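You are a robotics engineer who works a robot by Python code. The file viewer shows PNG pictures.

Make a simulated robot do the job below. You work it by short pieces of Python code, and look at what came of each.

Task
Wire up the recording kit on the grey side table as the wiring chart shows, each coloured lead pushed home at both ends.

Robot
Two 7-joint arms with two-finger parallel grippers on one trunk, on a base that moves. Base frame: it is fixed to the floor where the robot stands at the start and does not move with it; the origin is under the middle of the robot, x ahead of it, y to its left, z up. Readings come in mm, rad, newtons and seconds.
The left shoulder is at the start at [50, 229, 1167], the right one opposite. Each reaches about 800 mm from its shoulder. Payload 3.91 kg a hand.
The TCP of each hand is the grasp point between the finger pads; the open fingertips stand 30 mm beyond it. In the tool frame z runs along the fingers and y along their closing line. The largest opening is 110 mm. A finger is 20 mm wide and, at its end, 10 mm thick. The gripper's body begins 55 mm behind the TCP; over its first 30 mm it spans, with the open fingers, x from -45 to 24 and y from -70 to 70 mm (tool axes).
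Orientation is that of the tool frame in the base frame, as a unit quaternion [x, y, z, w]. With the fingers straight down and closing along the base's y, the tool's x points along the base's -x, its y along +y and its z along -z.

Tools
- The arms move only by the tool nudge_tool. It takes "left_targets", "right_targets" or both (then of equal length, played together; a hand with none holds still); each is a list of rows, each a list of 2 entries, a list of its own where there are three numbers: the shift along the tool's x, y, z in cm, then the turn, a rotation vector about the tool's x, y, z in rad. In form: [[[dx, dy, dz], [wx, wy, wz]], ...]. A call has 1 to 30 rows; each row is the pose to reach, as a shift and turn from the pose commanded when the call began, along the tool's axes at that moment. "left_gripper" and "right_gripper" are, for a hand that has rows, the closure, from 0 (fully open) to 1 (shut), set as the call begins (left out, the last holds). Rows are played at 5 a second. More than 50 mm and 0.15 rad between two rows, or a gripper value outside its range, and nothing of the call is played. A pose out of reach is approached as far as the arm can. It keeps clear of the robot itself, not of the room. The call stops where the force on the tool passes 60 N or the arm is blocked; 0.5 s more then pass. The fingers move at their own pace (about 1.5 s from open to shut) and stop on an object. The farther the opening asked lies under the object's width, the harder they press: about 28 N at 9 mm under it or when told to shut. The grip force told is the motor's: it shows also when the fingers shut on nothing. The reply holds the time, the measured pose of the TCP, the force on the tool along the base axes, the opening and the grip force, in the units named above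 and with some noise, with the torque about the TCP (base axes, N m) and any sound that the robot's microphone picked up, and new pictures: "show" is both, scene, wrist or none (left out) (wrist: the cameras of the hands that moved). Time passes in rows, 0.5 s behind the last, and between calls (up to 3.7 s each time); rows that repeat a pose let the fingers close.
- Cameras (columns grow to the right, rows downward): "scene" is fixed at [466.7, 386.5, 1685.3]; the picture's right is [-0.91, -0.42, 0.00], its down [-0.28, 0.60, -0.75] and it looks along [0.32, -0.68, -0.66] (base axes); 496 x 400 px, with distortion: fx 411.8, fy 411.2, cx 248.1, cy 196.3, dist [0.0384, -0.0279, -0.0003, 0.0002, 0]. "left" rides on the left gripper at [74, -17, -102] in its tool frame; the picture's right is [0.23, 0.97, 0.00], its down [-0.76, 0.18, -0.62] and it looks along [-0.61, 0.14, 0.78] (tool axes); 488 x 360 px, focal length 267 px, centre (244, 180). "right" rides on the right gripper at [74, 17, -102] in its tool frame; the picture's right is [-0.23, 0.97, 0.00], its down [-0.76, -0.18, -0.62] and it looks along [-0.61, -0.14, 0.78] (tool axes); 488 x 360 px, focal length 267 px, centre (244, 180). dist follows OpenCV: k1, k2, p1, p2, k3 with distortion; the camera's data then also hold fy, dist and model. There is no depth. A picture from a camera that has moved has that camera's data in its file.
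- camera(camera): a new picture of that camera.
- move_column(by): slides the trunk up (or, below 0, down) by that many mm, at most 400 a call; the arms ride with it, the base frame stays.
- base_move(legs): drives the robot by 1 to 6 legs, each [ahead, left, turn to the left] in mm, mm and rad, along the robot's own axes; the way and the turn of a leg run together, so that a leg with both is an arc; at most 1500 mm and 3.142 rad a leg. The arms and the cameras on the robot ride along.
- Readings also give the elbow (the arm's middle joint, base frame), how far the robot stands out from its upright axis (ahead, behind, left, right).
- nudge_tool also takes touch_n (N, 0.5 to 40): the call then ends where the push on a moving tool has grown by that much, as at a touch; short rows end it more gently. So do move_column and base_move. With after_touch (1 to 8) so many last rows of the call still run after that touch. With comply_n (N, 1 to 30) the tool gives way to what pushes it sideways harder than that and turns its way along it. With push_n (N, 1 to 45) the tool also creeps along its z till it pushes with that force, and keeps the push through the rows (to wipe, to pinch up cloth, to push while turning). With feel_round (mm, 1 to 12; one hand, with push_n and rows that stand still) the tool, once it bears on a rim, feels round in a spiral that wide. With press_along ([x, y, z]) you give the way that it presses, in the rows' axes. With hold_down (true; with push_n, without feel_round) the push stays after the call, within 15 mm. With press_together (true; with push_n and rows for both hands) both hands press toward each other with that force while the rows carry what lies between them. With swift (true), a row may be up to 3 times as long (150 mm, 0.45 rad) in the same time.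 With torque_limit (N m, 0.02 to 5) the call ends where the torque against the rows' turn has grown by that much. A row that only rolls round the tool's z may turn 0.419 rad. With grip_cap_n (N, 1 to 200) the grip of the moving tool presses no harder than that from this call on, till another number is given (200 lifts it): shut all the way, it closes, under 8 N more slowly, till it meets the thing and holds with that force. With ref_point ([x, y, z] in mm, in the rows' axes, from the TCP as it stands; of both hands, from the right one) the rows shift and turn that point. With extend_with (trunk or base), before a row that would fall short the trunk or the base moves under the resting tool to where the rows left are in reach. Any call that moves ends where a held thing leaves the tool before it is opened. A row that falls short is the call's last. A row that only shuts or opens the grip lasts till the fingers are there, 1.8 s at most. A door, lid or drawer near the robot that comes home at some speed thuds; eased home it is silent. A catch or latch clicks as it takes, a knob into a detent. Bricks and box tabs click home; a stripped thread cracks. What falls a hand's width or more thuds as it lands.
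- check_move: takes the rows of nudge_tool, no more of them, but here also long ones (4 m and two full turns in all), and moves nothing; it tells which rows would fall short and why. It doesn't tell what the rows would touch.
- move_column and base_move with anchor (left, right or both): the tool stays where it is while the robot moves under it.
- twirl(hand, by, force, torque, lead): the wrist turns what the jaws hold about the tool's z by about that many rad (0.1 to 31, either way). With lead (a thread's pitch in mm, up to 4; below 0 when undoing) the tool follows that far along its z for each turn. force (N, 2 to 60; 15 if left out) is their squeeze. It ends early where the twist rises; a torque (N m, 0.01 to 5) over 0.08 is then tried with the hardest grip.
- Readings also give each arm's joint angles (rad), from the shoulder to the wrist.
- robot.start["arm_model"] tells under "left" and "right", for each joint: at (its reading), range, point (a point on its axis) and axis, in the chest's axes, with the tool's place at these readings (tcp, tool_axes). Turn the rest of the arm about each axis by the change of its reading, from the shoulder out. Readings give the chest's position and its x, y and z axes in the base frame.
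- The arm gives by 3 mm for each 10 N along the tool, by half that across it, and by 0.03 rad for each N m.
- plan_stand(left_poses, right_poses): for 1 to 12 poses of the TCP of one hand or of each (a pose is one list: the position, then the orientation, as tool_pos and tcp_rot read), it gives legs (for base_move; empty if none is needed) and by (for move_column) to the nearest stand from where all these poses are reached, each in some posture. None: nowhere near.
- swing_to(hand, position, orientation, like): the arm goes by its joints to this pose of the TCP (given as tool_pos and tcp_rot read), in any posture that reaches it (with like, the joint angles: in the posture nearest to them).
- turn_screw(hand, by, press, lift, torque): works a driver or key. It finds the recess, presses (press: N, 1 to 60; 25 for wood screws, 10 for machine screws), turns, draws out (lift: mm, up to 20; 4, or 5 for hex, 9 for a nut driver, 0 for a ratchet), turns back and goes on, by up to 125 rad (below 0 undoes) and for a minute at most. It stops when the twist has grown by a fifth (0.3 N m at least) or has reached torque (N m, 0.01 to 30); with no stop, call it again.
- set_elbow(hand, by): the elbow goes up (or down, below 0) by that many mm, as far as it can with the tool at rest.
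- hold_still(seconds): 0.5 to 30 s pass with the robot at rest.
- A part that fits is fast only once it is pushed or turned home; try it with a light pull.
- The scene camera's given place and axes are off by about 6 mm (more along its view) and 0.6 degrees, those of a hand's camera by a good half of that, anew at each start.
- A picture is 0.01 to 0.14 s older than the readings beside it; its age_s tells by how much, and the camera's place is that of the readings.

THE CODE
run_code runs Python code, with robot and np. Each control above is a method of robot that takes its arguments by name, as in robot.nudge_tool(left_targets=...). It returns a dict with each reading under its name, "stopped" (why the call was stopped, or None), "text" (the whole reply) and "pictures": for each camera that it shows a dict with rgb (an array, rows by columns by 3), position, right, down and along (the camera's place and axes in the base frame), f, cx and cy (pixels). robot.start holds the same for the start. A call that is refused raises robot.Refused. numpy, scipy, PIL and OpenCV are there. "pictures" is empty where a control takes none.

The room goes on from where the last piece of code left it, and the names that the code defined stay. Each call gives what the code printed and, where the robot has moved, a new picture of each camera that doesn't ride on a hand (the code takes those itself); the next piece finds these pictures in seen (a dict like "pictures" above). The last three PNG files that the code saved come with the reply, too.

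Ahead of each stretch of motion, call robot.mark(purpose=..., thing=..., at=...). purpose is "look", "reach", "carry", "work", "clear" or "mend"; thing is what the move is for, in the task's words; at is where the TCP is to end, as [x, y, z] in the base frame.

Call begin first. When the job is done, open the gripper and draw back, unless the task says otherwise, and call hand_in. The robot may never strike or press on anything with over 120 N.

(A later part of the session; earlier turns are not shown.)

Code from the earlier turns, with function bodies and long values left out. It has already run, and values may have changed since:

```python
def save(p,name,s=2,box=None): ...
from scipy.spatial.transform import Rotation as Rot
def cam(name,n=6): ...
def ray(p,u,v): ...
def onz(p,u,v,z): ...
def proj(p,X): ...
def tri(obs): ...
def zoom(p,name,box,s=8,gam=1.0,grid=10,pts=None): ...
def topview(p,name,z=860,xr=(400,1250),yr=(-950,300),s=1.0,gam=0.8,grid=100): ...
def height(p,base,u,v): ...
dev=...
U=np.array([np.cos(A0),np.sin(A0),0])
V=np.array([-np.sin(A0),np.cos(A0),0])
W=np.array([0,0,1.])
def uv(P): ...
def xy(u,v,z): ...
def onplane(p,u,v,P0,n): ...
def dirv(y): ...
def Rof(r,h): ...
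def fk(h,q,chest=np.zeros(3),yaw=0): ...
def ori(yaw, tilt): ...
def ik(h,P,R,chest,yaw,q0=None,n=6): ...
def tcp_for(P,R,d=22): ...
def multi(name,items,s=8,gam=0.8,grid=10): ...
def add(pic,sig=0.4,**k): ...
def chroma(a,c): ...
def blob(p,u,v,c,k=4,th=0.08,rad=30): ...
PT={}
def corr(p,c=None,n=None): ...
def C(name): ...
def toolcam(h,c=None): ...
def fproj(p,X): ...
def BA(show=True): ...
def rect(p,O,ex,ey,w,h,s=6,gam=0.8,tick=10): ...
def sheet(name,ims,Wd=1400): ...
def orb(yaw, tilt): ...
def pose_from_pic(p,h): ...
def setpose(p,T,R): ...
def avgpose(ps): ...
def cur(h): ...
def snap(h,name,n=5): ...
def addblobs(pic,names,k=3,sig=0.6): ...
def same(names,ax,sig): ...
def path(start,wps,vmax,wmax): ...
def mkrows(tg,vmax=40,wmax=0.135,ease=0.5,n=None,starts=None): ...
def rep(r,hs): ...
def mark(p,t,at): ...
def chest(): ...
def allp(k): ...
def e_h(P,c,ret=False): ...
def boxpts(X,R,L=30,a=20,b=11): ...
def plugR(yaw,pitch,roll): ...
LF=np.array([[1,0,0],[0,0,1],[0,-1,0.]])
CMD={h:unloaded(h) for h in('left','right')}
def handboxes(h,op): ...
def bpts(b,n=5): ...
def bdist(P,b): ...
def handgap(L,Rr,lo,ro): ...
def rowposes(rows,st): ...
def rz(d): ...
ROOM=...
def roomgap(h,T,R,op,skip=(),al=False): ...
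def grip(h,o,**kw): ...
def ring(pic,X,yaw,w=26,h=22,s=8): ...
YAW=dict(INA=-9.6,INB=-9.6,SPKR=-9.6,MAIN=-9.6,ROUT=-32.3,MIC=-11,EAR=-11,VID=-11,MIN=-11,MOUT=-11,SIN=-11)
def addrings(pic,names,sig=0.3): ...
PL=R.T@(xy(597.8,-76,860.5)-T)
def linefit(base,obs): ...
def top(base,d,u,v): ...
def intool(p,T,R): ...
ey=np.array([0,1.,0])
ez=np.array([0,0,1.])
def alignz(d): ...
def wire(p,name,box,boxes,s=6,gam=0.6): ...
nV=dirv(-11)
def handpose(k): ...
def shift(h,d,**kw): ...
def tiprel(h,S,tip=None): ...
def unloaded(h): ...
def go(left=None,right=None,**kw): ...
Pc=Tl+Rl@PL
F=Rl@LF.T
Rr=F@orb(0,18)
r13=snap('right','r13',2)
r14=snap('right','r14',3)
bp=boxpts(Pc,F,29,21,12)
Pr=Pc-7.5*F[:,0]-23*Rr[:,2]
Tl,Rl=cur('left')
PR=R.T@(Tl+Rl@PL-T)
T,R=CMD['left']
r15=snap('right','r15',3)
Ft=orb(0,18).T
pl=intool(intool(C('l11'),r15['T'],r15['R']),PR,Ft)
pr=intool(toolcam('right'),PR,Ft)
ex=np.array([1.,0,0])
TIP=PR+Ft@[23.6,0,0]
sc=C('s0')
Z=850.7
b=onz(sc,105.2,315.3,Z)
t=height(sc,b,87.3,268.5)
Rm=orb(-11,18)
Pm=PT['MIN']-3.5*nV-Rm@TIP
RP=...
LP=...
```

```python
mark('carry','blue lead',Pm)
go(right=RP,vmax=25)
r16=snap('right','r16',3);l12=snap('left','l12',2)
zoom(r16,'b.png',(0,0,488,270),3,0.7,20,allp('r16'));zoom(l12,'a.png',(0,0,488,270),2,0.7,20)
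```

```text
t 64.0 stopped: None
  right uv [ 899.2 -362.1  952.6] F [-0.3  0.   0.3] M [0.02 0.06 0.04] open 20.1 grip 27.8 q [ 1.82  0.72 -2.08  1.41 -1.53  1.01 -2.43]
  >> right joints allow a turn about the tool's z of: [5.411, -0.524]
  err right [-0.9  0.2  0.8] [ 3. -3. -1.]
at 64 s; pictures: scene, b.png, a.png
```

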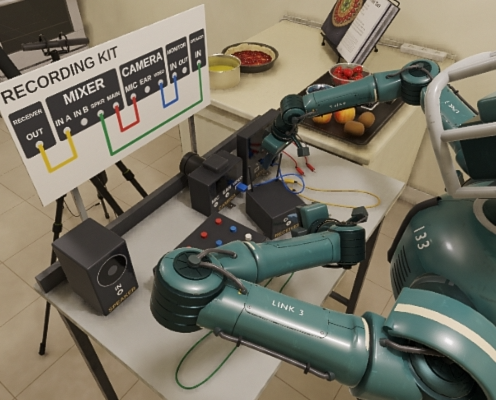

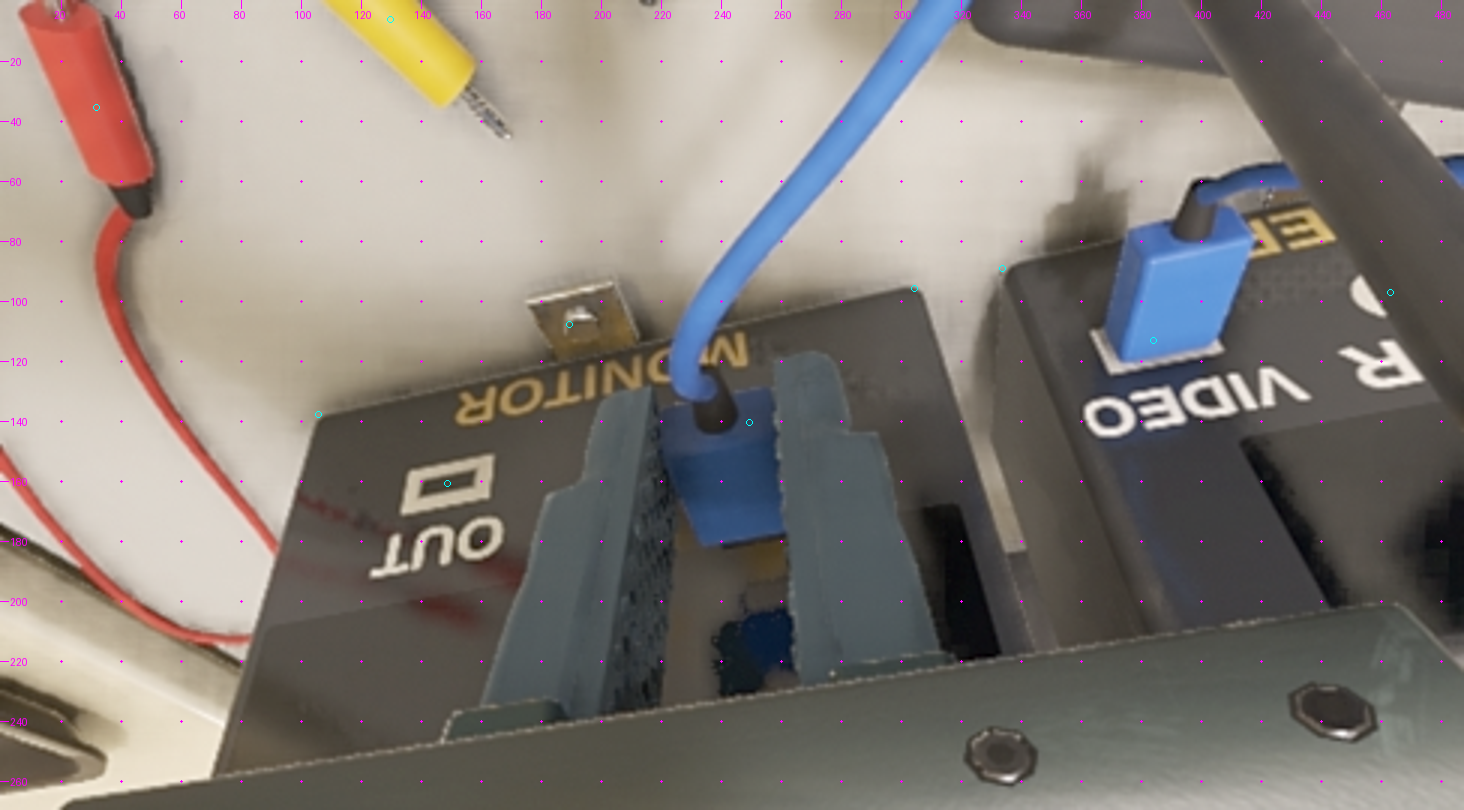

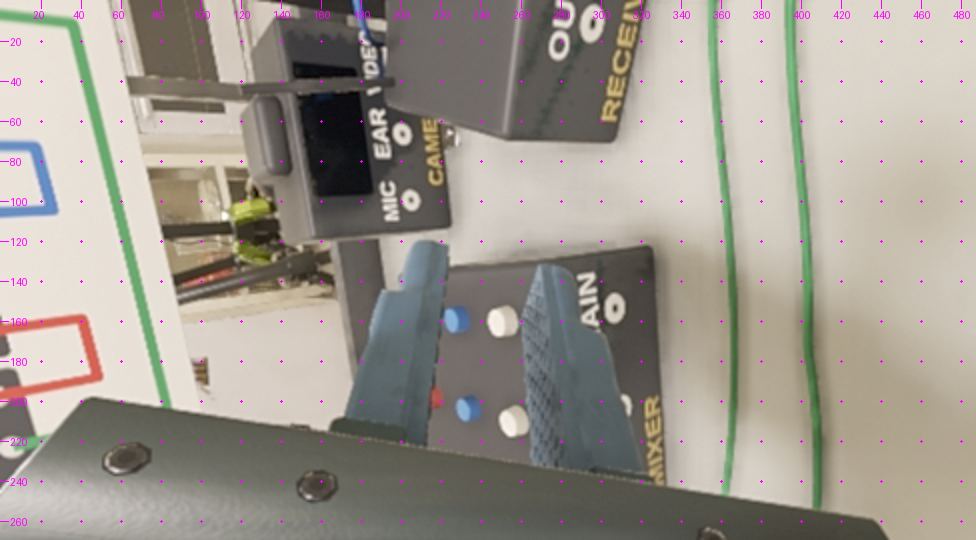

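```python
addrings('r16',['MOUT'])
go(right=[(Pm-2*nV+[0,0,12],Rm),(Pm,Rm)],vmax=8,ease=0,touch_n=5)
r17=snap('right','r17',3);addrings('r17',['MOUT']);BA(['MIN','MOUT'])
T,R=handpose('r17');print('tip-MIN',uv(T+R@TIP-PT['MIN']))
sheet('a.png',[rect(C('r17'),PT['MIN'],dirv(-101),W,36,30,14,tick=5),rect(C('r17'),PT['MOUT'],dirv(-101),W,36,30,14,tick=5),rect(C('r17'),PT['MIN']+1.0*W,dirv(-101),nV,36,30,14,tick=5)],1550)
```

```text
r16 MOUT [0.   0.23 0.37] (np.float64(24.625), np.float64(14.75))
t 66.2 stopped: None
  right uv [ 905.3 -362.9  911.9] F [ 0.2 -0.3 -1.1] M [0.01 0.03 0.  ] open 20.1 grip 28.1 q [ 1.73  0.69 -2.09  1.36 -1.56  0.94 -2.43]
  >> right joints allow a turn about the tool's z of: [5.411, -0.524]
  err right [-0.2 -0.  -0. ] [ 3. -2. -1.]
r17 MOUT [-0.   -0.41  0.36] (np.float64(24.625), np.float64(14.875))
rms 0.43
left [ 0.9 -1.3 -3.1] [-2.4 -2.3 -0.2] +- [0.2 0.3 0.4] [1.3 1.2 1. ]
right [ 1.  -1.   4.9] [ 1.8  4.8 -5.6] +- [0.3 0.3 0.4] [1.7 1.4 1.2]
scene [ 0.2  4.4 13.9] [-17.1   0.7  -5.3] +- [2.5 2.3 2. ] [2.1 2.2 2.1]
MIN [ 948.3 -363.   889.5] [0.5 0.5 0.5] 
MOUT [ 947.7 -443.4  889.5] [0.5 0.6 0.5] 
tip-MIN [-3.684  0.347 -0.2  ]
at 66 s; pictures: scene, a.png
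```

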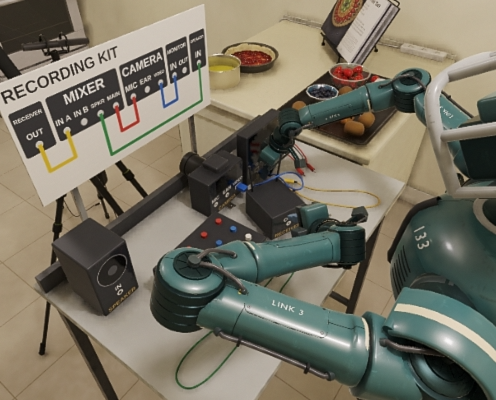

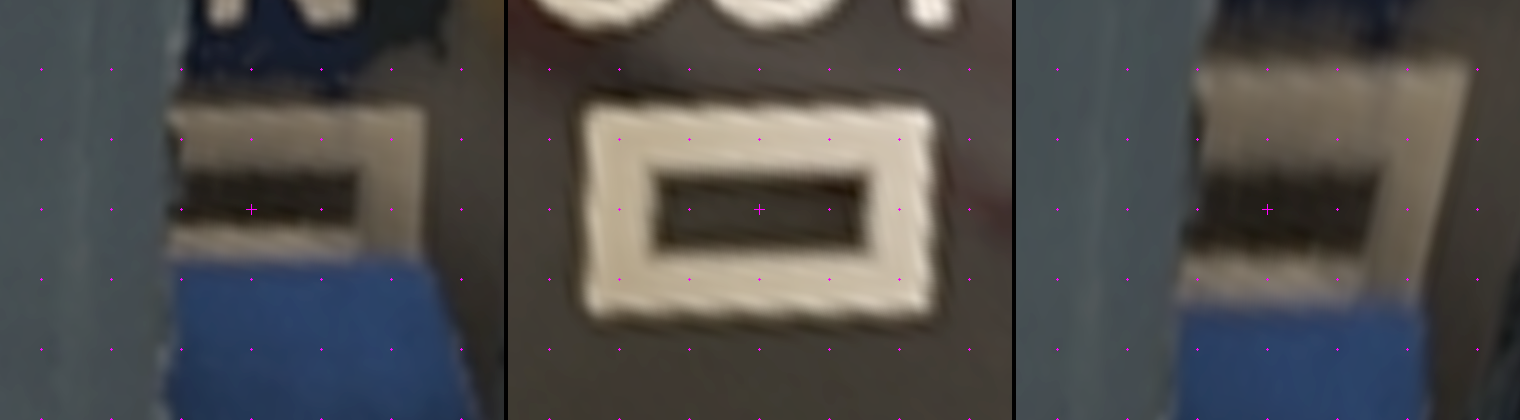

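```python
mark('work','blue lead',CMD['right'][0]+13*nV)
r=shift('right',20*nV,vmax=2,ease=0,touch_n=22)
o=tiprel('right','MIN');ra=snap('right','tmp',2)
if 'snap' in r['text'] and not r['stopped']:
    shift('right',-(abs(np.dot(r['right_force'],nV))/2.6+1.6)*nV,vmax=3,ease=0.3);tiprel('right','MIN')
rb=snap('right','tmp',2);multi('a.png',[(ra,(200,140,290,220)),(rb,(200,140,290,220))],7,0.6)
```

```text
t 68.6 stopped: None
  right uv [ 918.3 -362.3  912.2] F [-18.1  -0.8   4.4] M [-0.03  0.2   0.03] open 20.1 grip 27.6 q [ 1.7   0.64 -2.07  1.26 -1.52  0.96 -2.5 ]
  >> right joints allow a turn about the tool's z of: [5.585, -0.349]
  >> heard: snap
  err right [-7.7 -0.1 -0.2] [-1. 13.  2.]
tip-MIN [ 8.4 -0.1 -0.7]
t 69.4 stopped: None
  right uv [ 918.  -362.3  911.8] F [-0.5  0.   2. ] M [-0.02 -0.06  0.06] open 20.1 grip 27.8 q [ 1.71  0.66 -2.07  1.29 -1.54  0.95 -2.47]
  >> right joints allow a turn about the tool's z of: [5.585, -0.524]
  err right [ 0.1  0.7 -0.4] [-0. -2.  0.]
tip-MIN [ 8.   0.7 -0.3]
at 69 s; pictures: scene, a.png
```

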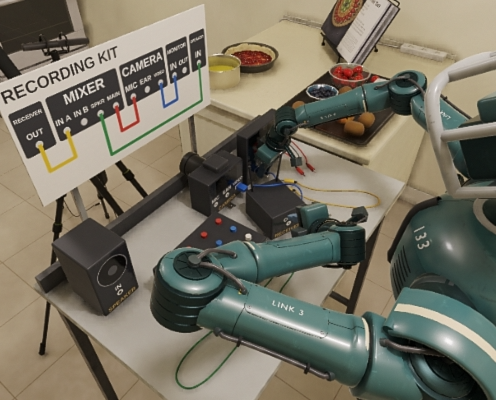

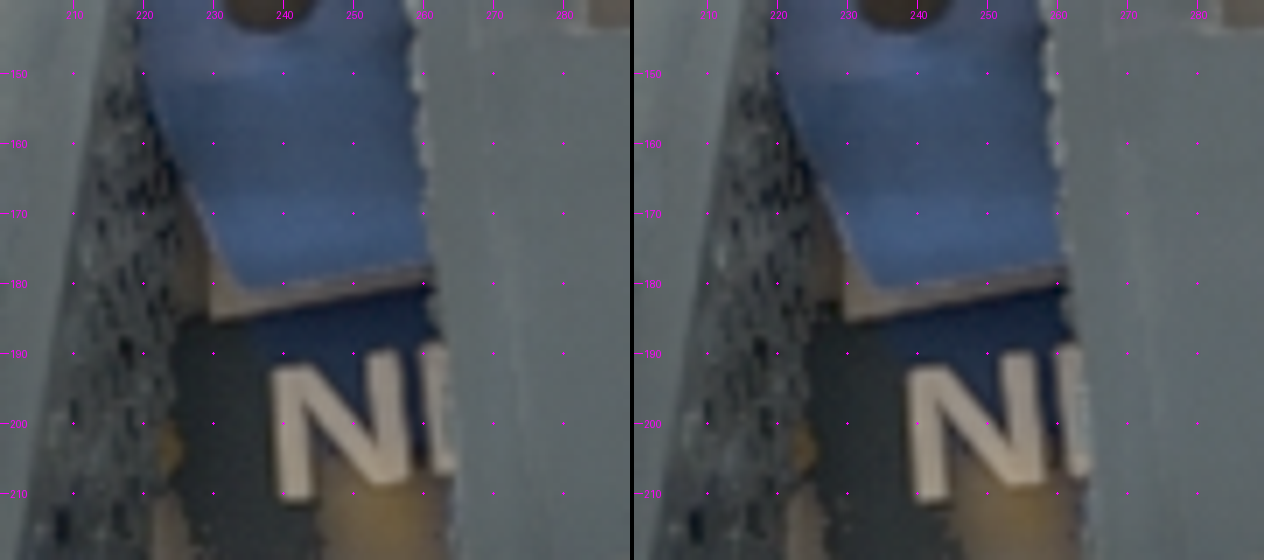

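```python
r=shift('right',-1.8*nV,vmax=3,ease=0);tiprel('right','MIN')
if np.dot(r['right_force'],nV)>1.3:
    T,R=CMD['right']
    RP=[(T+[0,0,70]-2*nV,Rm),(T+[0,0,140]-8*nV-15*V,Rm),(xy(850,-440,1085),orb(-11,10))]
    LP=[(xy(645,-110,1040),Rot.from_matrix([CMD['left'][1],ori(-103,22)]).mean().as_matrix()),(xy(682,-285,950),ori(-103,22))]
    go(right=RP,left=LP,ro=29,wait=2,vmax=28,check=True)
    mark('clear','blue lead',RP[-1][0])
    go(right=RP,ro=29,wait=2,vmax=28)
    r18=snap('right','r18',3);s2=snap('scene','s2')
    zoom(r18,'b.png',(0,0,488,270),3,0.7,20);zoom(s2,'a.png',(200,140,340,240),7,0.7)
```

```text
t 70.0 stopped: None
  right uv [ 917.9 -362.5  911.7] F [ 6.5  0.6 -1.1] M [-0.02 -0.07  0.05] open 20.1 grip 28.4 q [ 1.71  0.66 -2.07  1.3  -1.55  0.95 -2.47]
  >> right joints allow a turn about the tool's z of: [5.411, -0.524]
  err right [ 2.6  0.1 -0.1] [ 3. -5.  2.]
tip-MIN [ 8.8  0.5 -0. ]
14 rows: every row is in reach
 hand gap ((np.float64(86.7), 'cam', 'cam'), 13)
 room gap left ((np.float64(21.0), 'fin-', 'receiver'), 13)
 room gap right ((np.float64(10.0), 'flange', 'ant2'), 0)
t 73.4 stopped: None
  right uv [ 848.5 -439.6 1082.2] F [0.5 0.3 0. ] M [ 0.   -0.01  0.  ] open 28.8 grip 0.1 q [ 2.06  0.91 -1.99  1.43 -1.35  1.44 -2.67]
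  >> right joints allow a turn about the tool's z of: [5.76, -0.349]
  err right [-1.7  0.4 -2.6] [ 1. -2. -1.]
at 73 s; pictures: scene, b.png, a.png
```

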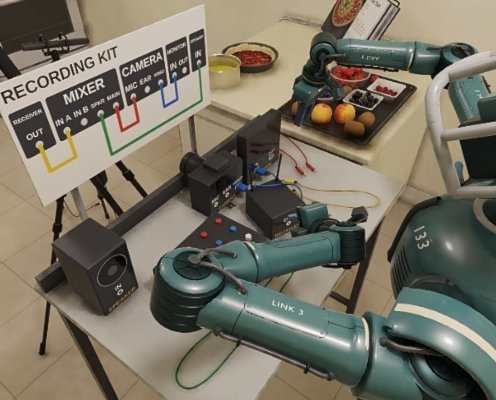

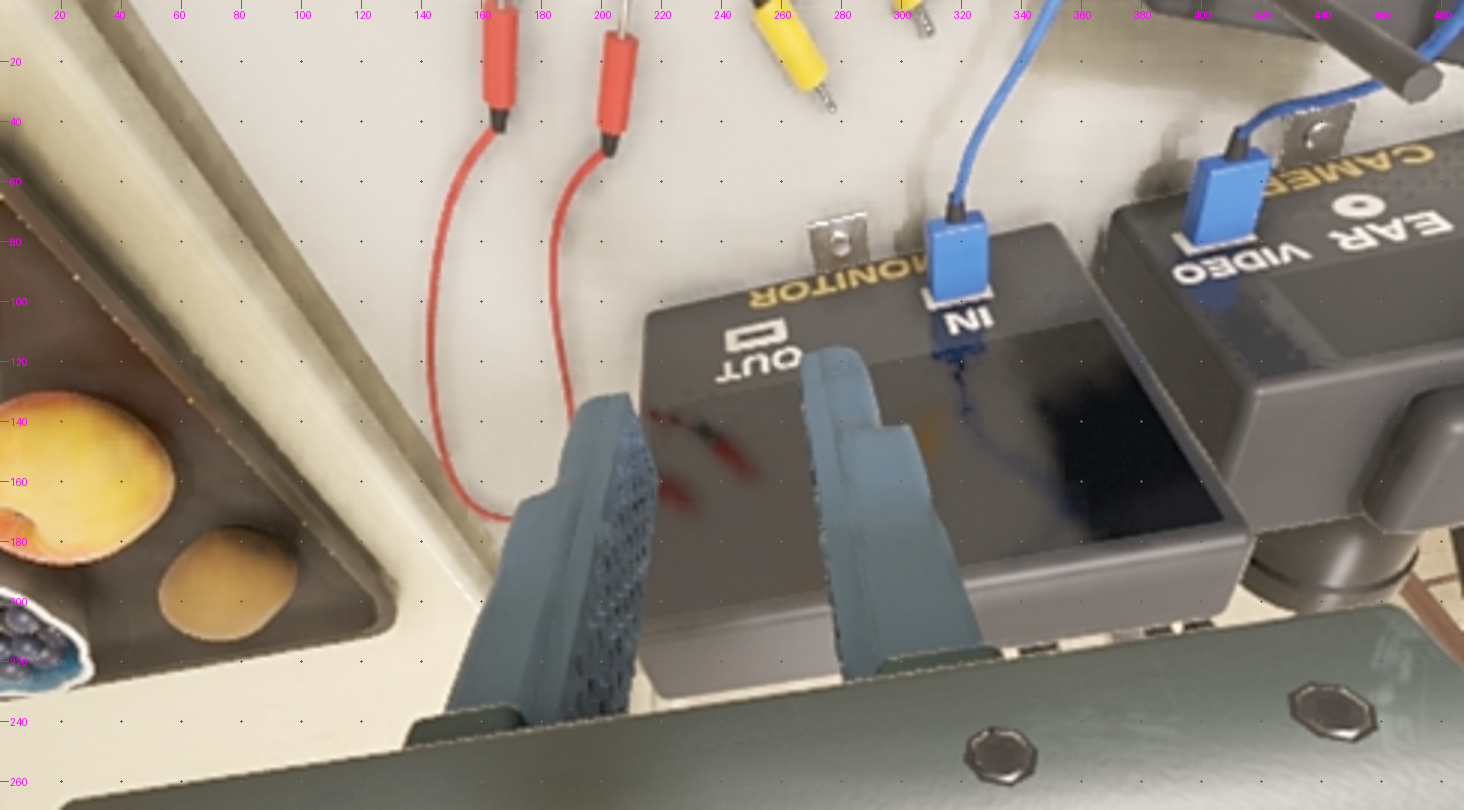

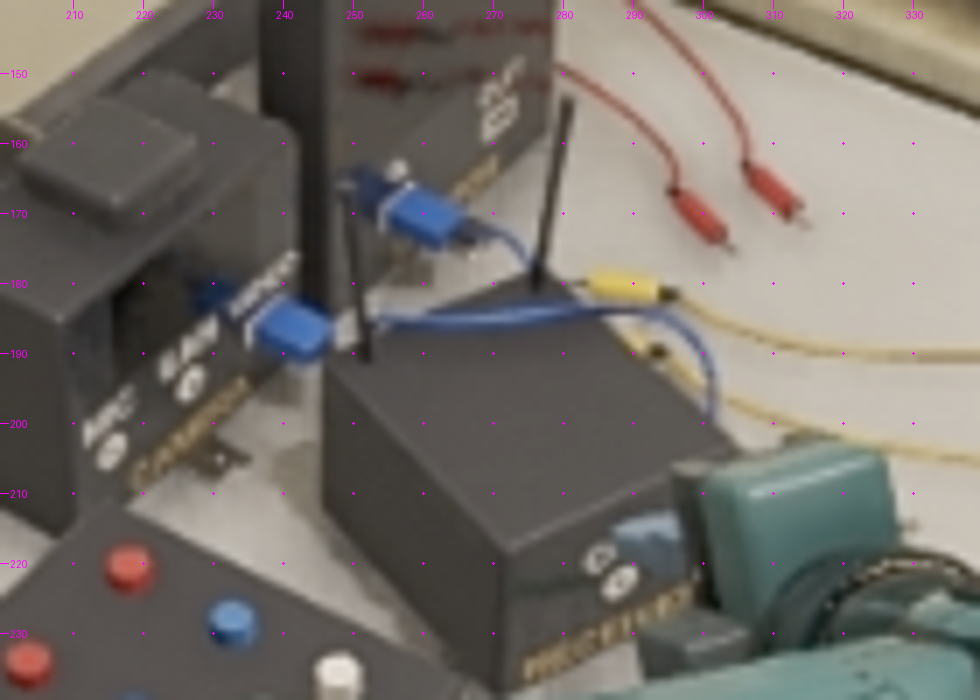

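```python
Rg=plugR(-103,0,-5)@ori(0,20)
print(uv(Rg[:,2]))
for ro in(0,4,7):
    R=plugR(-103,0,ro)@ori(0,20);print(ro,uv(R[:,2]),roomgap('left',tcp_for(xy(687,-305,858),R,28.5),R,24,al=True))
Rs=ori(-11,20)
for d in(-50,-18):print(roomgap('left',tcp_for(xy(944+d,182,889.5),Rs,28.5),Rs,14,al=True))
Rg=plugR(-103,0,4)@ori(0,20)
LP=[(xy(645,-120,1040),Rot.from_matrix([CMD['left'][1],Rg]).mean().as_matrix()),(xy(668,-290,935),Rg)]
go(left=LP,check=True)
mark('reach','green lead',LP[-1][0])
go(left=LP,vmax=30)
l13=snap('left','l13',3)
zoom(l13,'a.png',(0,0,488,270),2,0.8,20);sheet('b.png',[rect(C('l13'),xy(667,-315,858),-V,U,100,80,9)])
```

```text
[-0.097 -0.338 -0.936]
0 [-0.016 -0.342 -0.94 ] [(np.float64(-3.7), 'body', 'receiver'), (np.float64(3.2), 'tip+', 'table'), (np.float64(96.8), 'body', 'ant2'), (np.float64(111.6), 'wrist', 'mixer')]
4 [ 0.05  -0.345 -0.937] [(np.float64(0.2), 'body', 'receiver'), (np.float64(1.6), 'tip+', 'table'), (np.float64(103.0), 'body', 'ant2'), (np.float64(114.4), 'wrist', 'mixer')]
7 [ 0.099 -0.347 -0.933] [(np.float64(0.4), 'tip+', 'table'), (np.float64(4.6), 'body', 'receiver'), (np.float64(107.7), 'body', 'ant2'), (np.float64(116.8), 'wrist', 'mixer')]
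[(np.float64(15.5), 'cam', 'speaker'), (np.float64(31.6), 'body', 'mixer'), (np.float64(34.7), 'tip+', 'table'), (np.float64(40.3), 'body', 'knobs')]
[(np.float64(4.8), 'cam', 'speaker'), (np.float64(31.4), 'body', 'mixer'), (np.float64(34.7), 'tip+', 'table'), (np.float64(39.9), 'body', 'knobs')]
10 rows: every row is in reach
 hand gap ((np.float64(95.9), 'cam', 'cam'), 9)
 room gap left ((np.float64(34.1), 'fin-', 'receiver'), 9)
t 76.2 stopped: None
  left uv [ 666.4 -288.5  934.2] F [-1.1  0.6 -0.3] M [ 0.01  0.01 -0.01] open 23.9 grip 0.1 q [ 1.51 -0.14 -1.69  1.49 -1.7   1.11  0.03]
  >> left joints allow a turn about the tool's z of: [2.967, -2.967]
  err left [-1.1  1.2 -1.1] [ 4.  1. -1.]
at 76 s; pictures: scene, a.png, b.png
```

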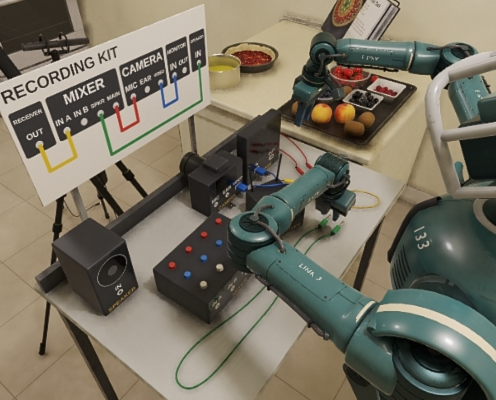

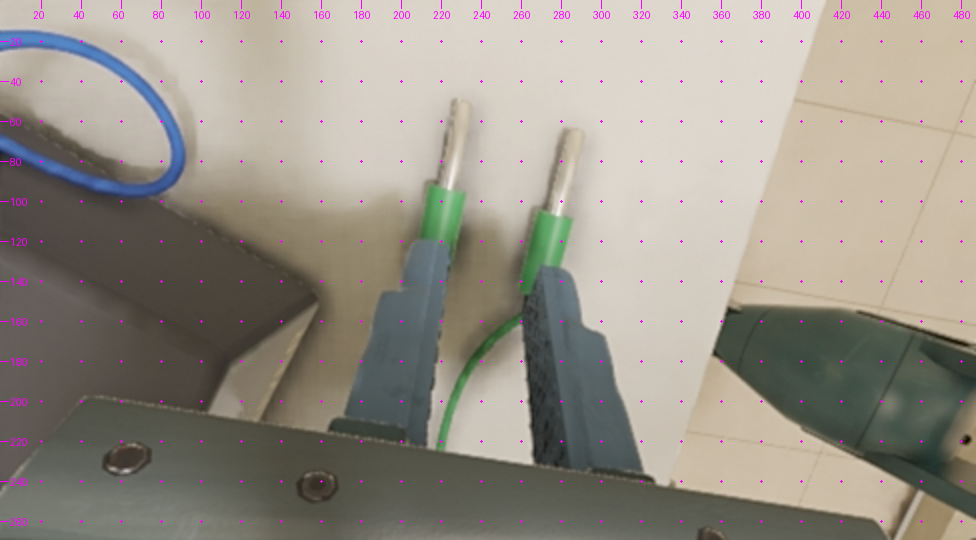

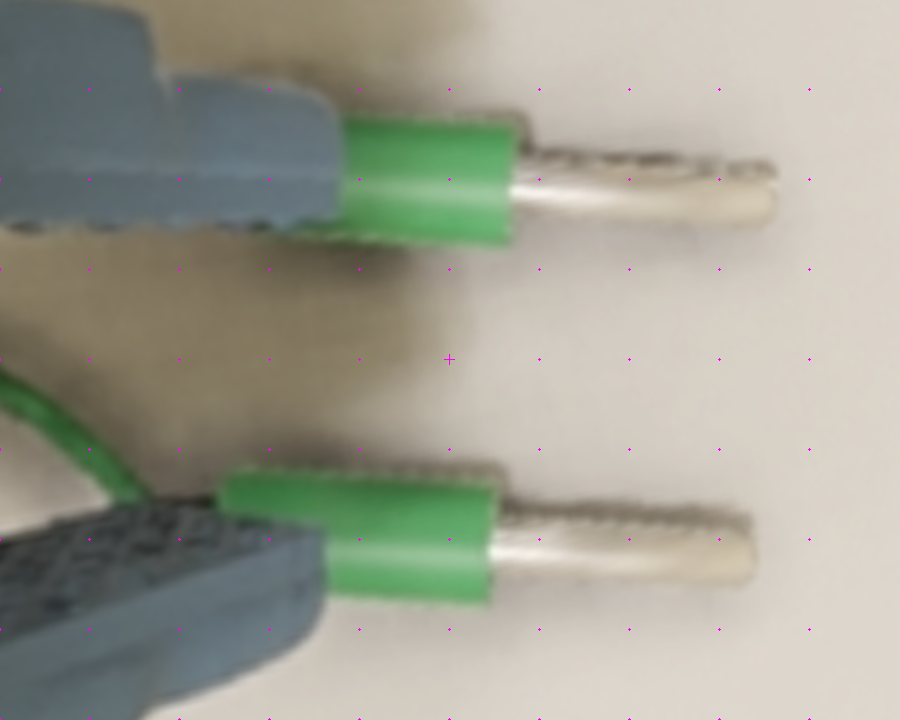

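```python
p=C('l13')
for nm,X,o in (('g2 tip',xy(684.6,-351.5,858),[('r2',333.3,82),('l2',75.3,16.3),('r1',266.3,156.8)]),('g1 tip',xy(644.7,-349.2,858),[('r2',333.7,50.5),('r1',263.3,135.3),('l1',4.3,43)])):
    Y,e=tri([(p,*fproj(p,X)[0])]+[(C(k),u,v) for k,u,v in o]);print(nm,uv(Y),e)
print(uv(PT['g1']),uv(PT['g2']),uv(PT['rfr']),uv(PT['rtr']),uv(PT['rtl']),uv(onz(p,158,148,851)),uv(onz(p,113,180,933)))
Z=PT['rfr'][2];ROOM['table']=(xy(570,-170,Z),)+ROOM['table'][1:]
for k in('receiver','mixer','knobs','speaker'):ROOM[k][0][2]=Z
for ti,ro in((17,6),(17,9),(15,8)):
    R=plugR(-103.8,0,ro)@ori(0,ti);G=xy(686.4,-322.2,Z+6.8)-17*dirv(-103.8);print(ti,ro,roomgap('left',tcp_for(G,R,28.7),R,21,al=True)[:2])
```

```text
g2 tip [ 685.356 -351.76   855.643] [array([-0.9, -0.1]), array([-0.1, -0.2]), array([-0.5, -0.3]), array([ 0.3, -0.1])]
g1 tip [ 644.798 -349.934  855.543] [array([-0.5, -0.8]), array([ 0.3, -0.5]), array([ 0.1, -0.1]), array([-0.1,  0.1])]
[ 646.673 -304.778  858.647] [ 686.951 -306.989  858.751] [ 731.689 -274.124  851.304] [ 731.994 -275.106  932.337] [ 769.234 -175.648  933.655] [ 731.525 -273.231  851.   ] [ 729.347 -274.553  933.   ]
17 6 [(np.float64(0.4), 'tip+', 'table'), (np.float64(3.1), 'body', 'receiver')]
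17 9 [(np.float64(-0.7), 'tip+', 'table'), (np.float64(6.9), 'body', 'receiver')]
15 8 [(np.float64(0.0), 'tip+', 'table'), (np.float64(6.7), 'body', 'receiver')]
at 76 s; pictures: none, as the robot has not moved
```

```python
ks=['r0','r1','r2','l13','r14','l1']
sheet('b.png',[rect(C(k),xy(646,-318,858),dirv(-103.8),dirv(-13.8),90,30,8,1.3,5) for k in ks],1460)
for k in ks: d=C(k)['position']-xy(646,-318,858);print(k,d@dirv(-13.8)/d[2],d@dirv(-103.8)/d[2])
```

```text
r0 -0.9553701392067484 0.01754688224711173
r1 -0.558525432597497 0.07783881325108845
r2 -0.2669097467198592 0.3581354696415965
l13 0.13990841159558504 0.03362935855546529
r14 0.7960528129610127 -1.0914269856165268
l1 -0.4268411985542033 -0.6580037917952997
at 76 s; pictures: b.png
```

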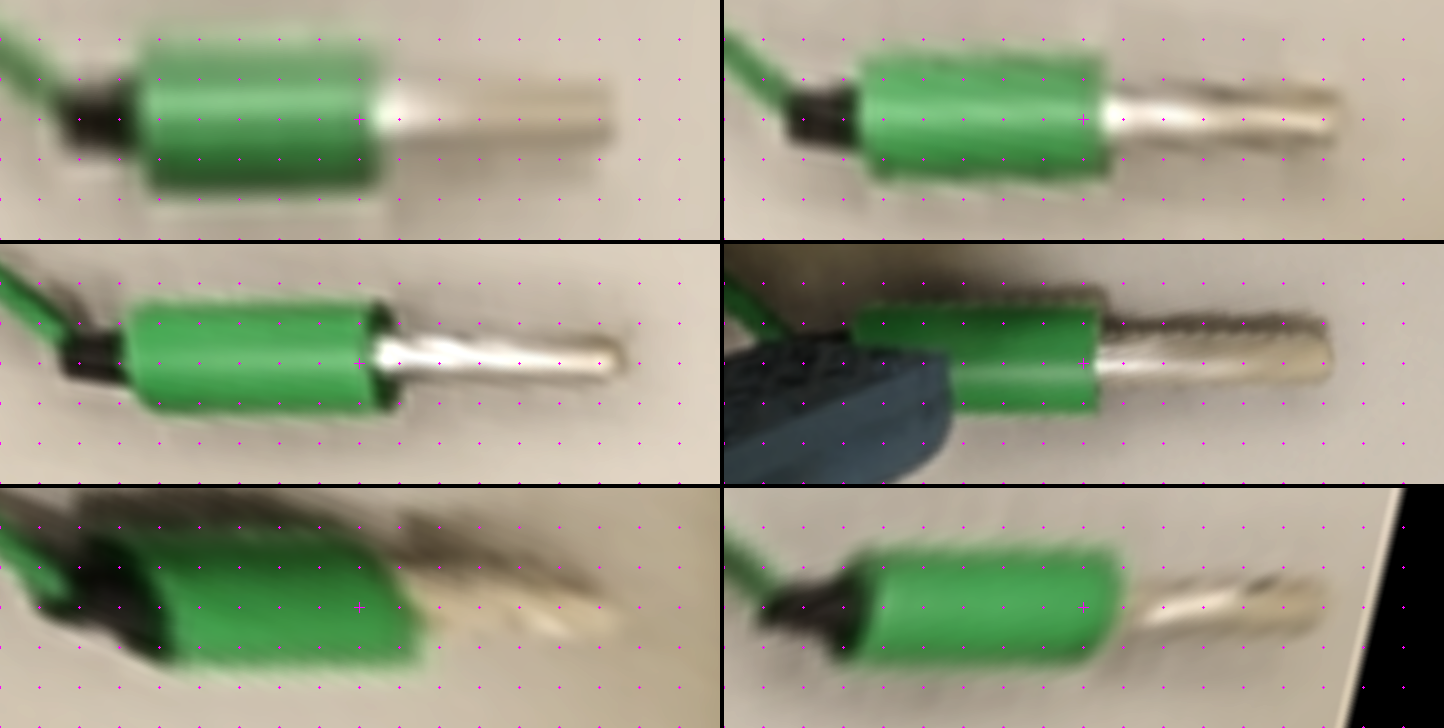

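```python
Z=851.
Rg=plugR(-103.6,0,5)@ori(0,12);G=xy(686.5,-322.2,Z+6.8)-17*dirv(-103.6);Pg=tcp_for(G,Rg,27.5)
print(roomgap('left',Pg,Rg,20,al=True)[:2])
mark('reach','green lead',Pg)
go(left=[(Pg+[0,0,24],Rg),(Pg,Rg)],lo=20.5,vmax=9,touch_n=4)
l14=snap('left','l14',2);zoom(l14,'a.png',(140,40,340,240),4,0.8,20)
```

```text
[(np.float64(0.2), 'tip+', 'table'), (np.float64(4.6), 'body', 'receiver')]
t 79.0 stopped: None
  left uv [ 685.9 -298.8  884. ] F [ 0.1 -0.2 -0.4] M [-0.02 -0.02 -0.03] open 20.8 grip 0.1 q [ 1.46 -0.28 -1.78  1.26 -1.7   1.16 -0.06]
  >> left joints allow a turn about the tool's z of: [2.793, -3.142]
  err left [-0.1  0.2 -1. ] [-0. -1. -2.]
at 79 s; pictures: scene, a.png
```

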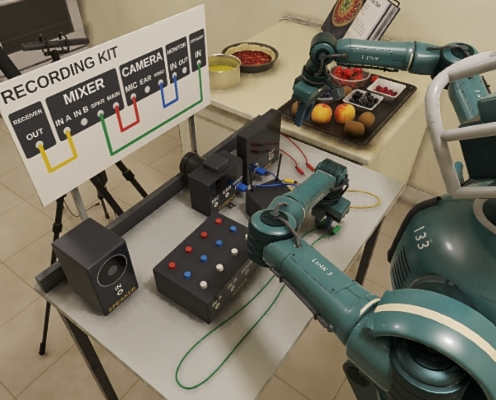

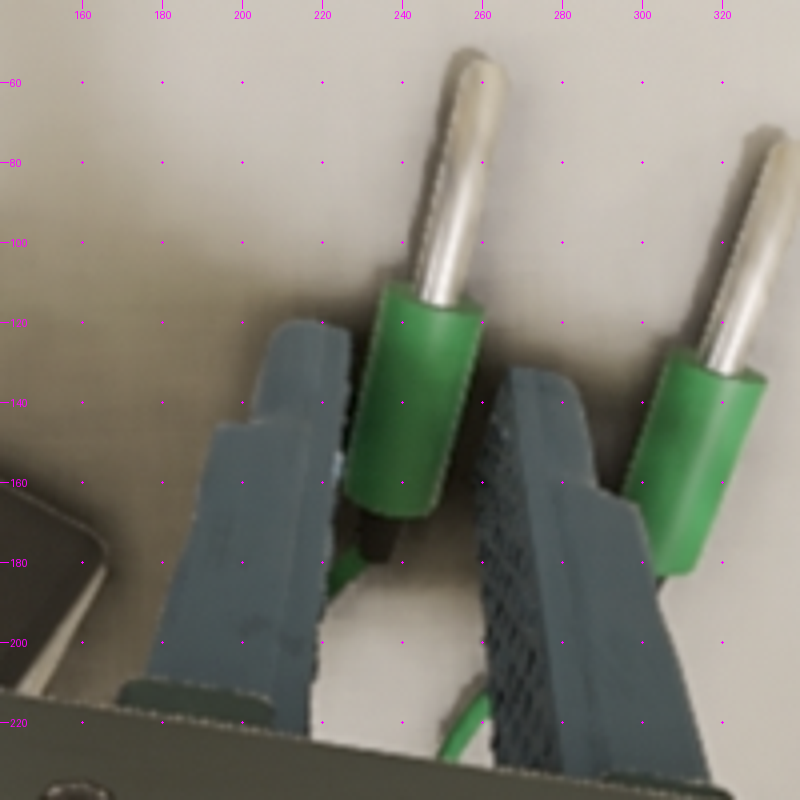

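```python
grip('left',0)
l15=snap('left','l15',3)
T,R=avgpose([(l14['T'],l14['R']),(l15['T'],l15['R'])]);GL=R.T@(G-T);GL[1]=0;FL=ori(0,12).T;print(GL)
def inhand(p,G_,F_,s=10,w=90,h=26):
    q=intool(toolcam(p['hand']),G_,F_);q['rgb']=p['rgb'];return rect(q,15*ex,ex,ey,w,h,s,0.8,5)
sheet('a.png',[inhand(l14,GL,FL),inhand(l15,GL,FL)])
PT['SIN']=xy(944,182,889.5)
LP=[(Pg+[0,0,55]-8*U,Rg),(xy(655,-120,965),ori(-75,15)),(xy(660,110,965),ori(-25,25)),(xy(730,195,960),ori(-11,38)),(xy(820,186,945),ori(-11,40))]
RP=[(xy(830,-270,1100),orb(20,15)),(xy(865,-70,1050),orb(48,25))]
go(left=LP,right=RP,ro=0.01,vmax=32,check=True)
q=intool(toolcam('right'),-RP[-1][1].T@RP[-1][0],RP[-1][1].T);print(fproj(q,[PT['SIN'],PT['SIN']-60*U]),uv(q['position']))
```

```text
t 79.6 stopped: None
  left uv [ 686.2 -298.5  883.7] F [ 0.2  0.4 -0.9] M [ 0.02 -0.01 -0.02] open 12.8 grip 27.8 q [ 1.46 -0.28 -1.78  1.26 -1.7   1.16 -0.06]
  >> left_mean force: [-0.09, 0.21, -0.18]
  >> right_mean force: [0.16, 0.05, 0.29]
  >> left joints allow a turn about the tool's z of: [2.793, -3.142]
[ 0.492  0.    26.398]
24 rows: right hand would fall short: row 22, 23, 24 (row 22: joint 7 at its end (1 is at the shoulder); short by 15.0 mm and 0.035 rad; another posture of the arm reaches the last pose; with extend_with the robot looks for a place from which the rows are in reach)
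 hand gap ((np.float64(64.2), 'cam', 'cam'), 4)
 room gap left ((np.float64(19.5), 'tip+', 'table'), 0)
 room gap right ((np.float64(43.2), 'tip-', 'ant2'), 8)
[[307.406 149.981]
 [344.104 131.381]] [ 794.569 -150.872 1108.261]
at 80 s; pictures: scene, a.png
```

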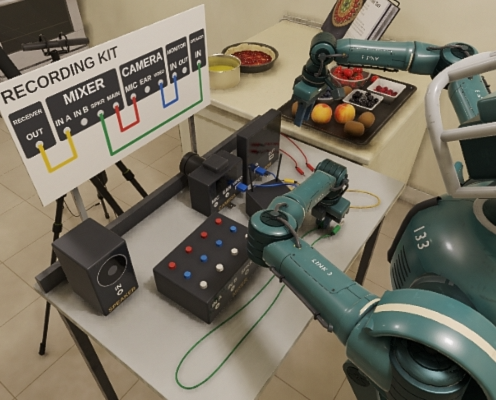

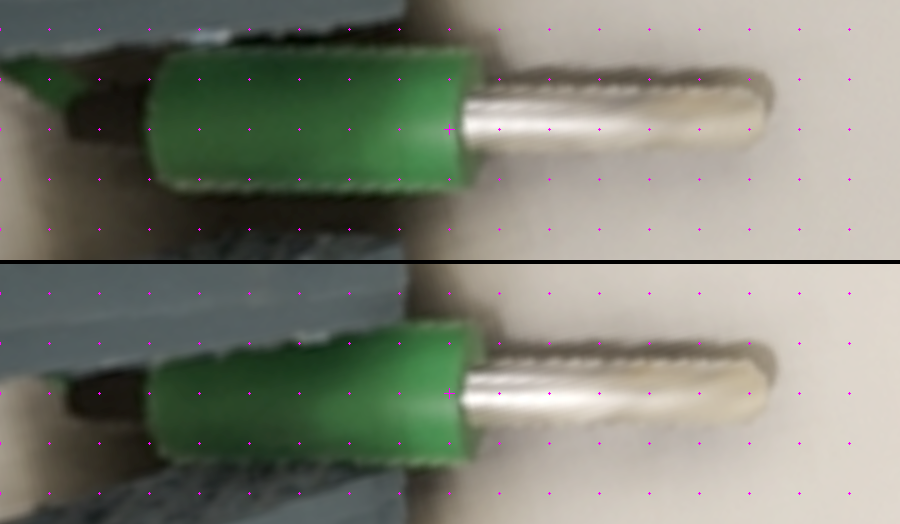

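```python
TIPL=GL+FL@[47.2,0.1,0]
RP=[(xy(830,-270,1100),orb(12,15)),(xy(860,-75,1050),orb(36,25))]
go(left=LP,right=RP,ro=0.01,vmax=32,check=True)
mark('carry','green lead',LP[-1][0])
go(left=LP,right=RP,ro=2,vmax=32)
l16=snap('left','l16',3);r19=snap('right','r19',3)
zoom(l16,'a.png',(0,0,488,270),2,0.8,20,allp('l16'));zoom(r19,'b.png',(0,0,488,270),2,0.8,20,allp('r19'));sheet('c.png',[inhand(l16,GL,FL)])
```

```text
24 rows: every row is in reach
 hand gap ((np.float64(62.6), 'cam', 'cam'), 4)
 room gap left ((np.float64(19.5), 'tip+', 'table'), 0)
 room gap right ((np.float64(43.3), 'tip-', 'ant2'), 8)
t 85.0 stopped: None
  left uv [820.1 186.6 944.3] F [ 0.1 -0.6 -0.8] M [-0.    0.01  0.01] open 12.8 grip 28.3 q [ 1.54  1.12 -1.8   2.03 -2.35  0.99  1.18]
  right uv [ 859.9  -74.5 1050.3] F [-0.1  0.2  0.3] M [0.02 0.   0.01] open 0.0 grip 21.7 q [ 1.86  0.27 -1.82  1.4  -1.4   1.04 -2.83]
  >> left joints allow a turn about the tool's z of: [4.538, -1.92]
  >> right joints allow a turn about the tool's z of: [6.283, -0.175]
  err left [-0.3  0.8 -0.5] [-1.  2.  3.]
  err right [ 0.4  0.2 -0.2] [-0.  3. -7.]
at 85 s; pictures: scene, a.png, b.png, c.png
```

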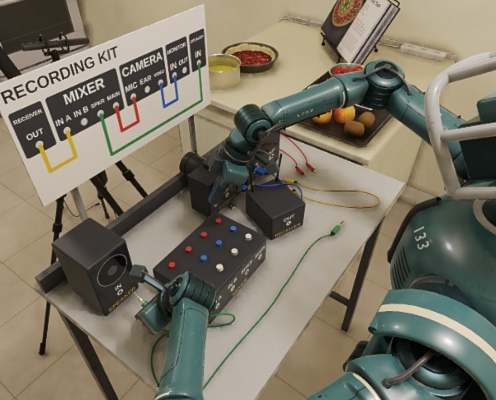

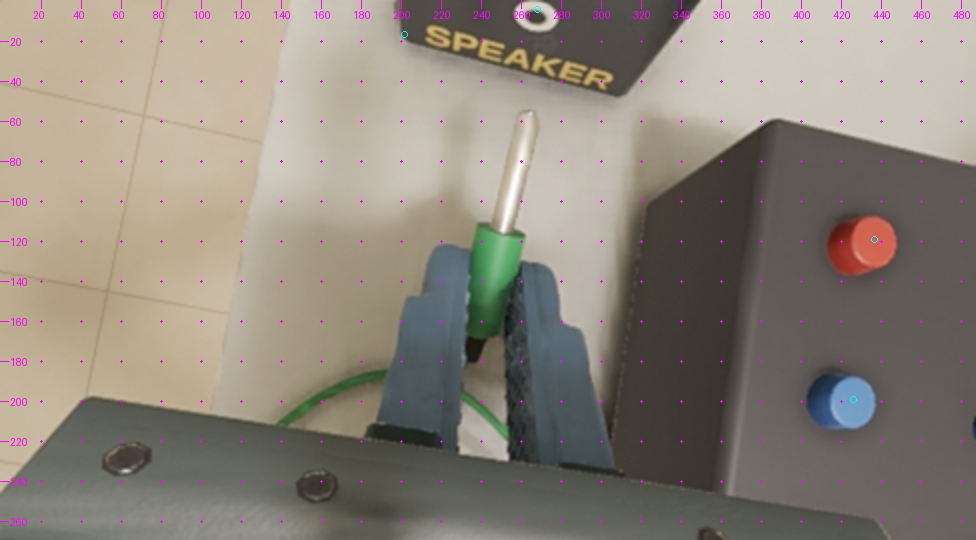

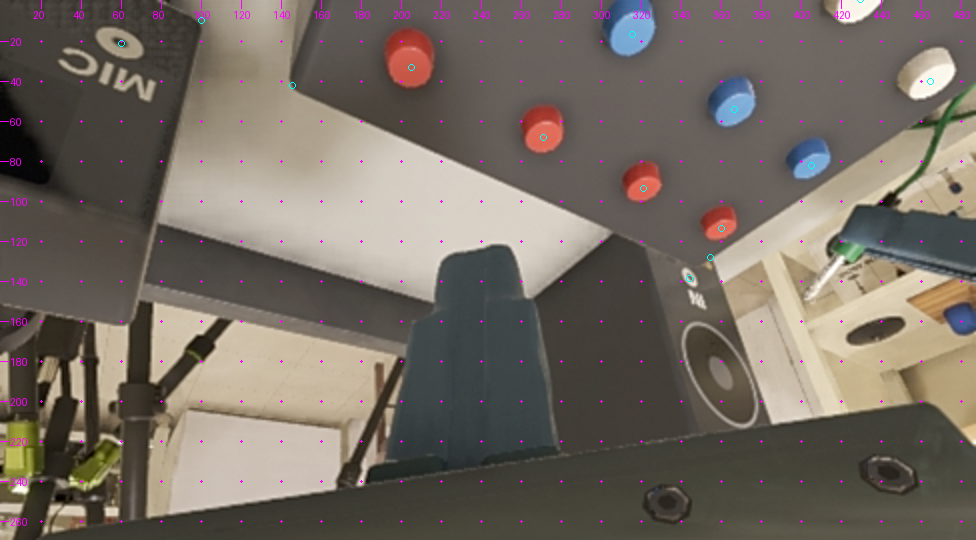

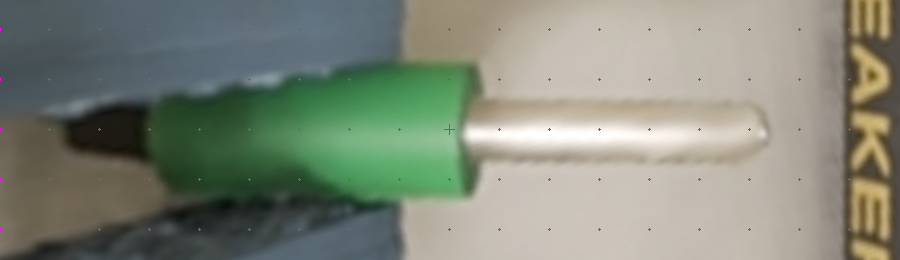

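```python
PT['SIN']=xy(946.5,182,889.5)
addrings('l16',['SIN']);addrings('r19',['SIN','MIC']);add('l16',0.8,sfl=(201.3,19.3))
add('l16',0.6,n1=(436.3,120.5),k1=(425.7,200.6));add('r19',0.6,n4=(205,33.5),n3=(271.7,68),n2=(321.5,93.3),n1=(360.3,113),k1=(405.5,81.6),k2=(366.3,53.8))
BA(['SIN','sfl','MIC'])
print([uv(onz(C('l16'),*q,Z)) for q in((206,20.6),(306,47.3))])
T,R=handpose('l16');F=R@FL
sheet('a.png',[rect(C('r19'),T+R@GL+15*F[:,0],F[:,0],F[:,2],90,26,10,1.2,5),rect(C('l16'),xy(947,182,Z),-V,U,110,20,10,1.0,5),rect(C('l16'),PT['SIN'],-V,W,30,30,10,1.0,5),rect(C('r19'),PT['SIN'],-V,W,30,30,10,1.0,5)])
```

```text
l16 SIN [-0.01 -0.98 -7.19] (np.float64(16.25), np.float64(16.5))
r19 SIN [ 0.06  6.08 -4.8 ] (np.float64(17.5), np.float64(17.125))
r19 MIC [-0.01 -0.48  0.34] (np.float64(15.25), np.float64(15.5))
rms 0.43
left [ 0.9 -1.3 -3.1] [-1.9 -2.2 -0.2] +- [0.2 0.3 0.4] [1.2 1.1 1. ]
right [ 0.9 -1.   5.1] [ 2.   5.3 -5.4] +- [0.3 0.3 0.4] [1.5 1.3 1.1]
scene [ 0.2  5.1 14.8] [-16.6   0.7  -6. ] +- [2.2 2.1 1.6] [1.9 1.9 1.8]
SIN [942.3 181.7 889.2] [0.5 0.4 0.5] 
MIC [ 950.2 -167.9  889.3] [0.5 0.3 0.4] 
sfl [945.2 229.9 851. ] [1.  0.7 1. ] 
[array([944.926, 226.013, 851.   ]), array([943.975, 137.848, 851.   ])]
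at 85 s; pictures: a.png
```

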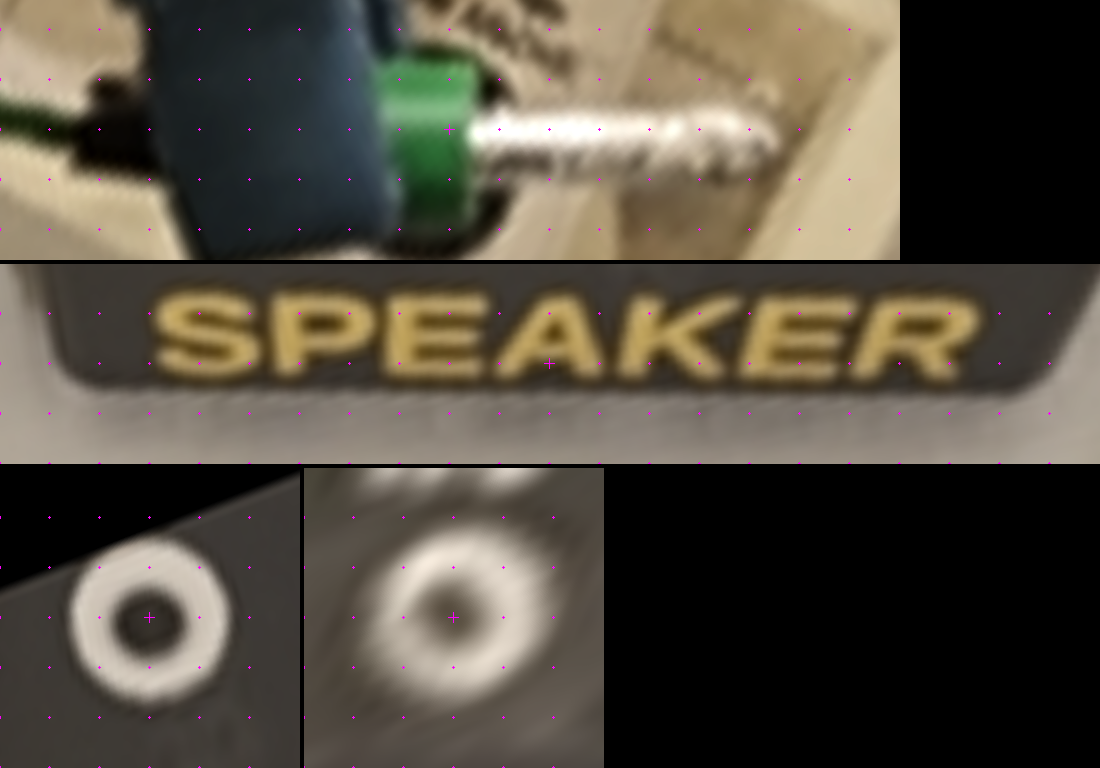

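```python
TIPL=GL+FL@[47.2,-0.1,-0.4];YAW['SIN']=-10.9;nS=dirv(-10.9)
Rs=ori(-10.9,12);Ps=PT['SIN']-4*nS-Rs@TIPL
ROOM['speaker']=(xy(943,182,851),rz(-11),((0,-49,0),(118,49,167)))
mark('carry','green lead',Ps)
go(left=[(Ps-12*nS+[0,0,3],Rs),(Ps,Rs)],vmax=12,wmax=0.1)
l17=snap('left','l17',3);r20=snap('right','r20',3)
tiprel('left','SIN',TIPL)
zoom(l17,'b.png',(150,0,400,200),4,0.8,20,allp('l17'))
sheet('a.png',[rect(C('r20'),PT['SIN']-15*nS,nS,W,70,30,10,1.0,5),rect(C('l17'),PT['SIN']-15*nS,nS,dirv(79.1),70,30,10,1.0,5)],1420)
```

```text
t 86.9 stopped: None
  left uv [885.8 181.2 914.8] F [-0.2 -0.5 -0.7] M [ 0.01  0.03 -0.04] open 12.8 grip 28.3 q [ 1.57  0.75 -1.78  1.38 -1.66  1.19  0.65]
  >> left joints allow a turn about the tool's z of: [3.491, -2.269]
  err left [-0.2 -1.2  0.1] [ 2. -4.  1.]
tip-SIN [-4.1 -1.1  0.3]
at 87 s; pictures: scene, b.png, a.png
```

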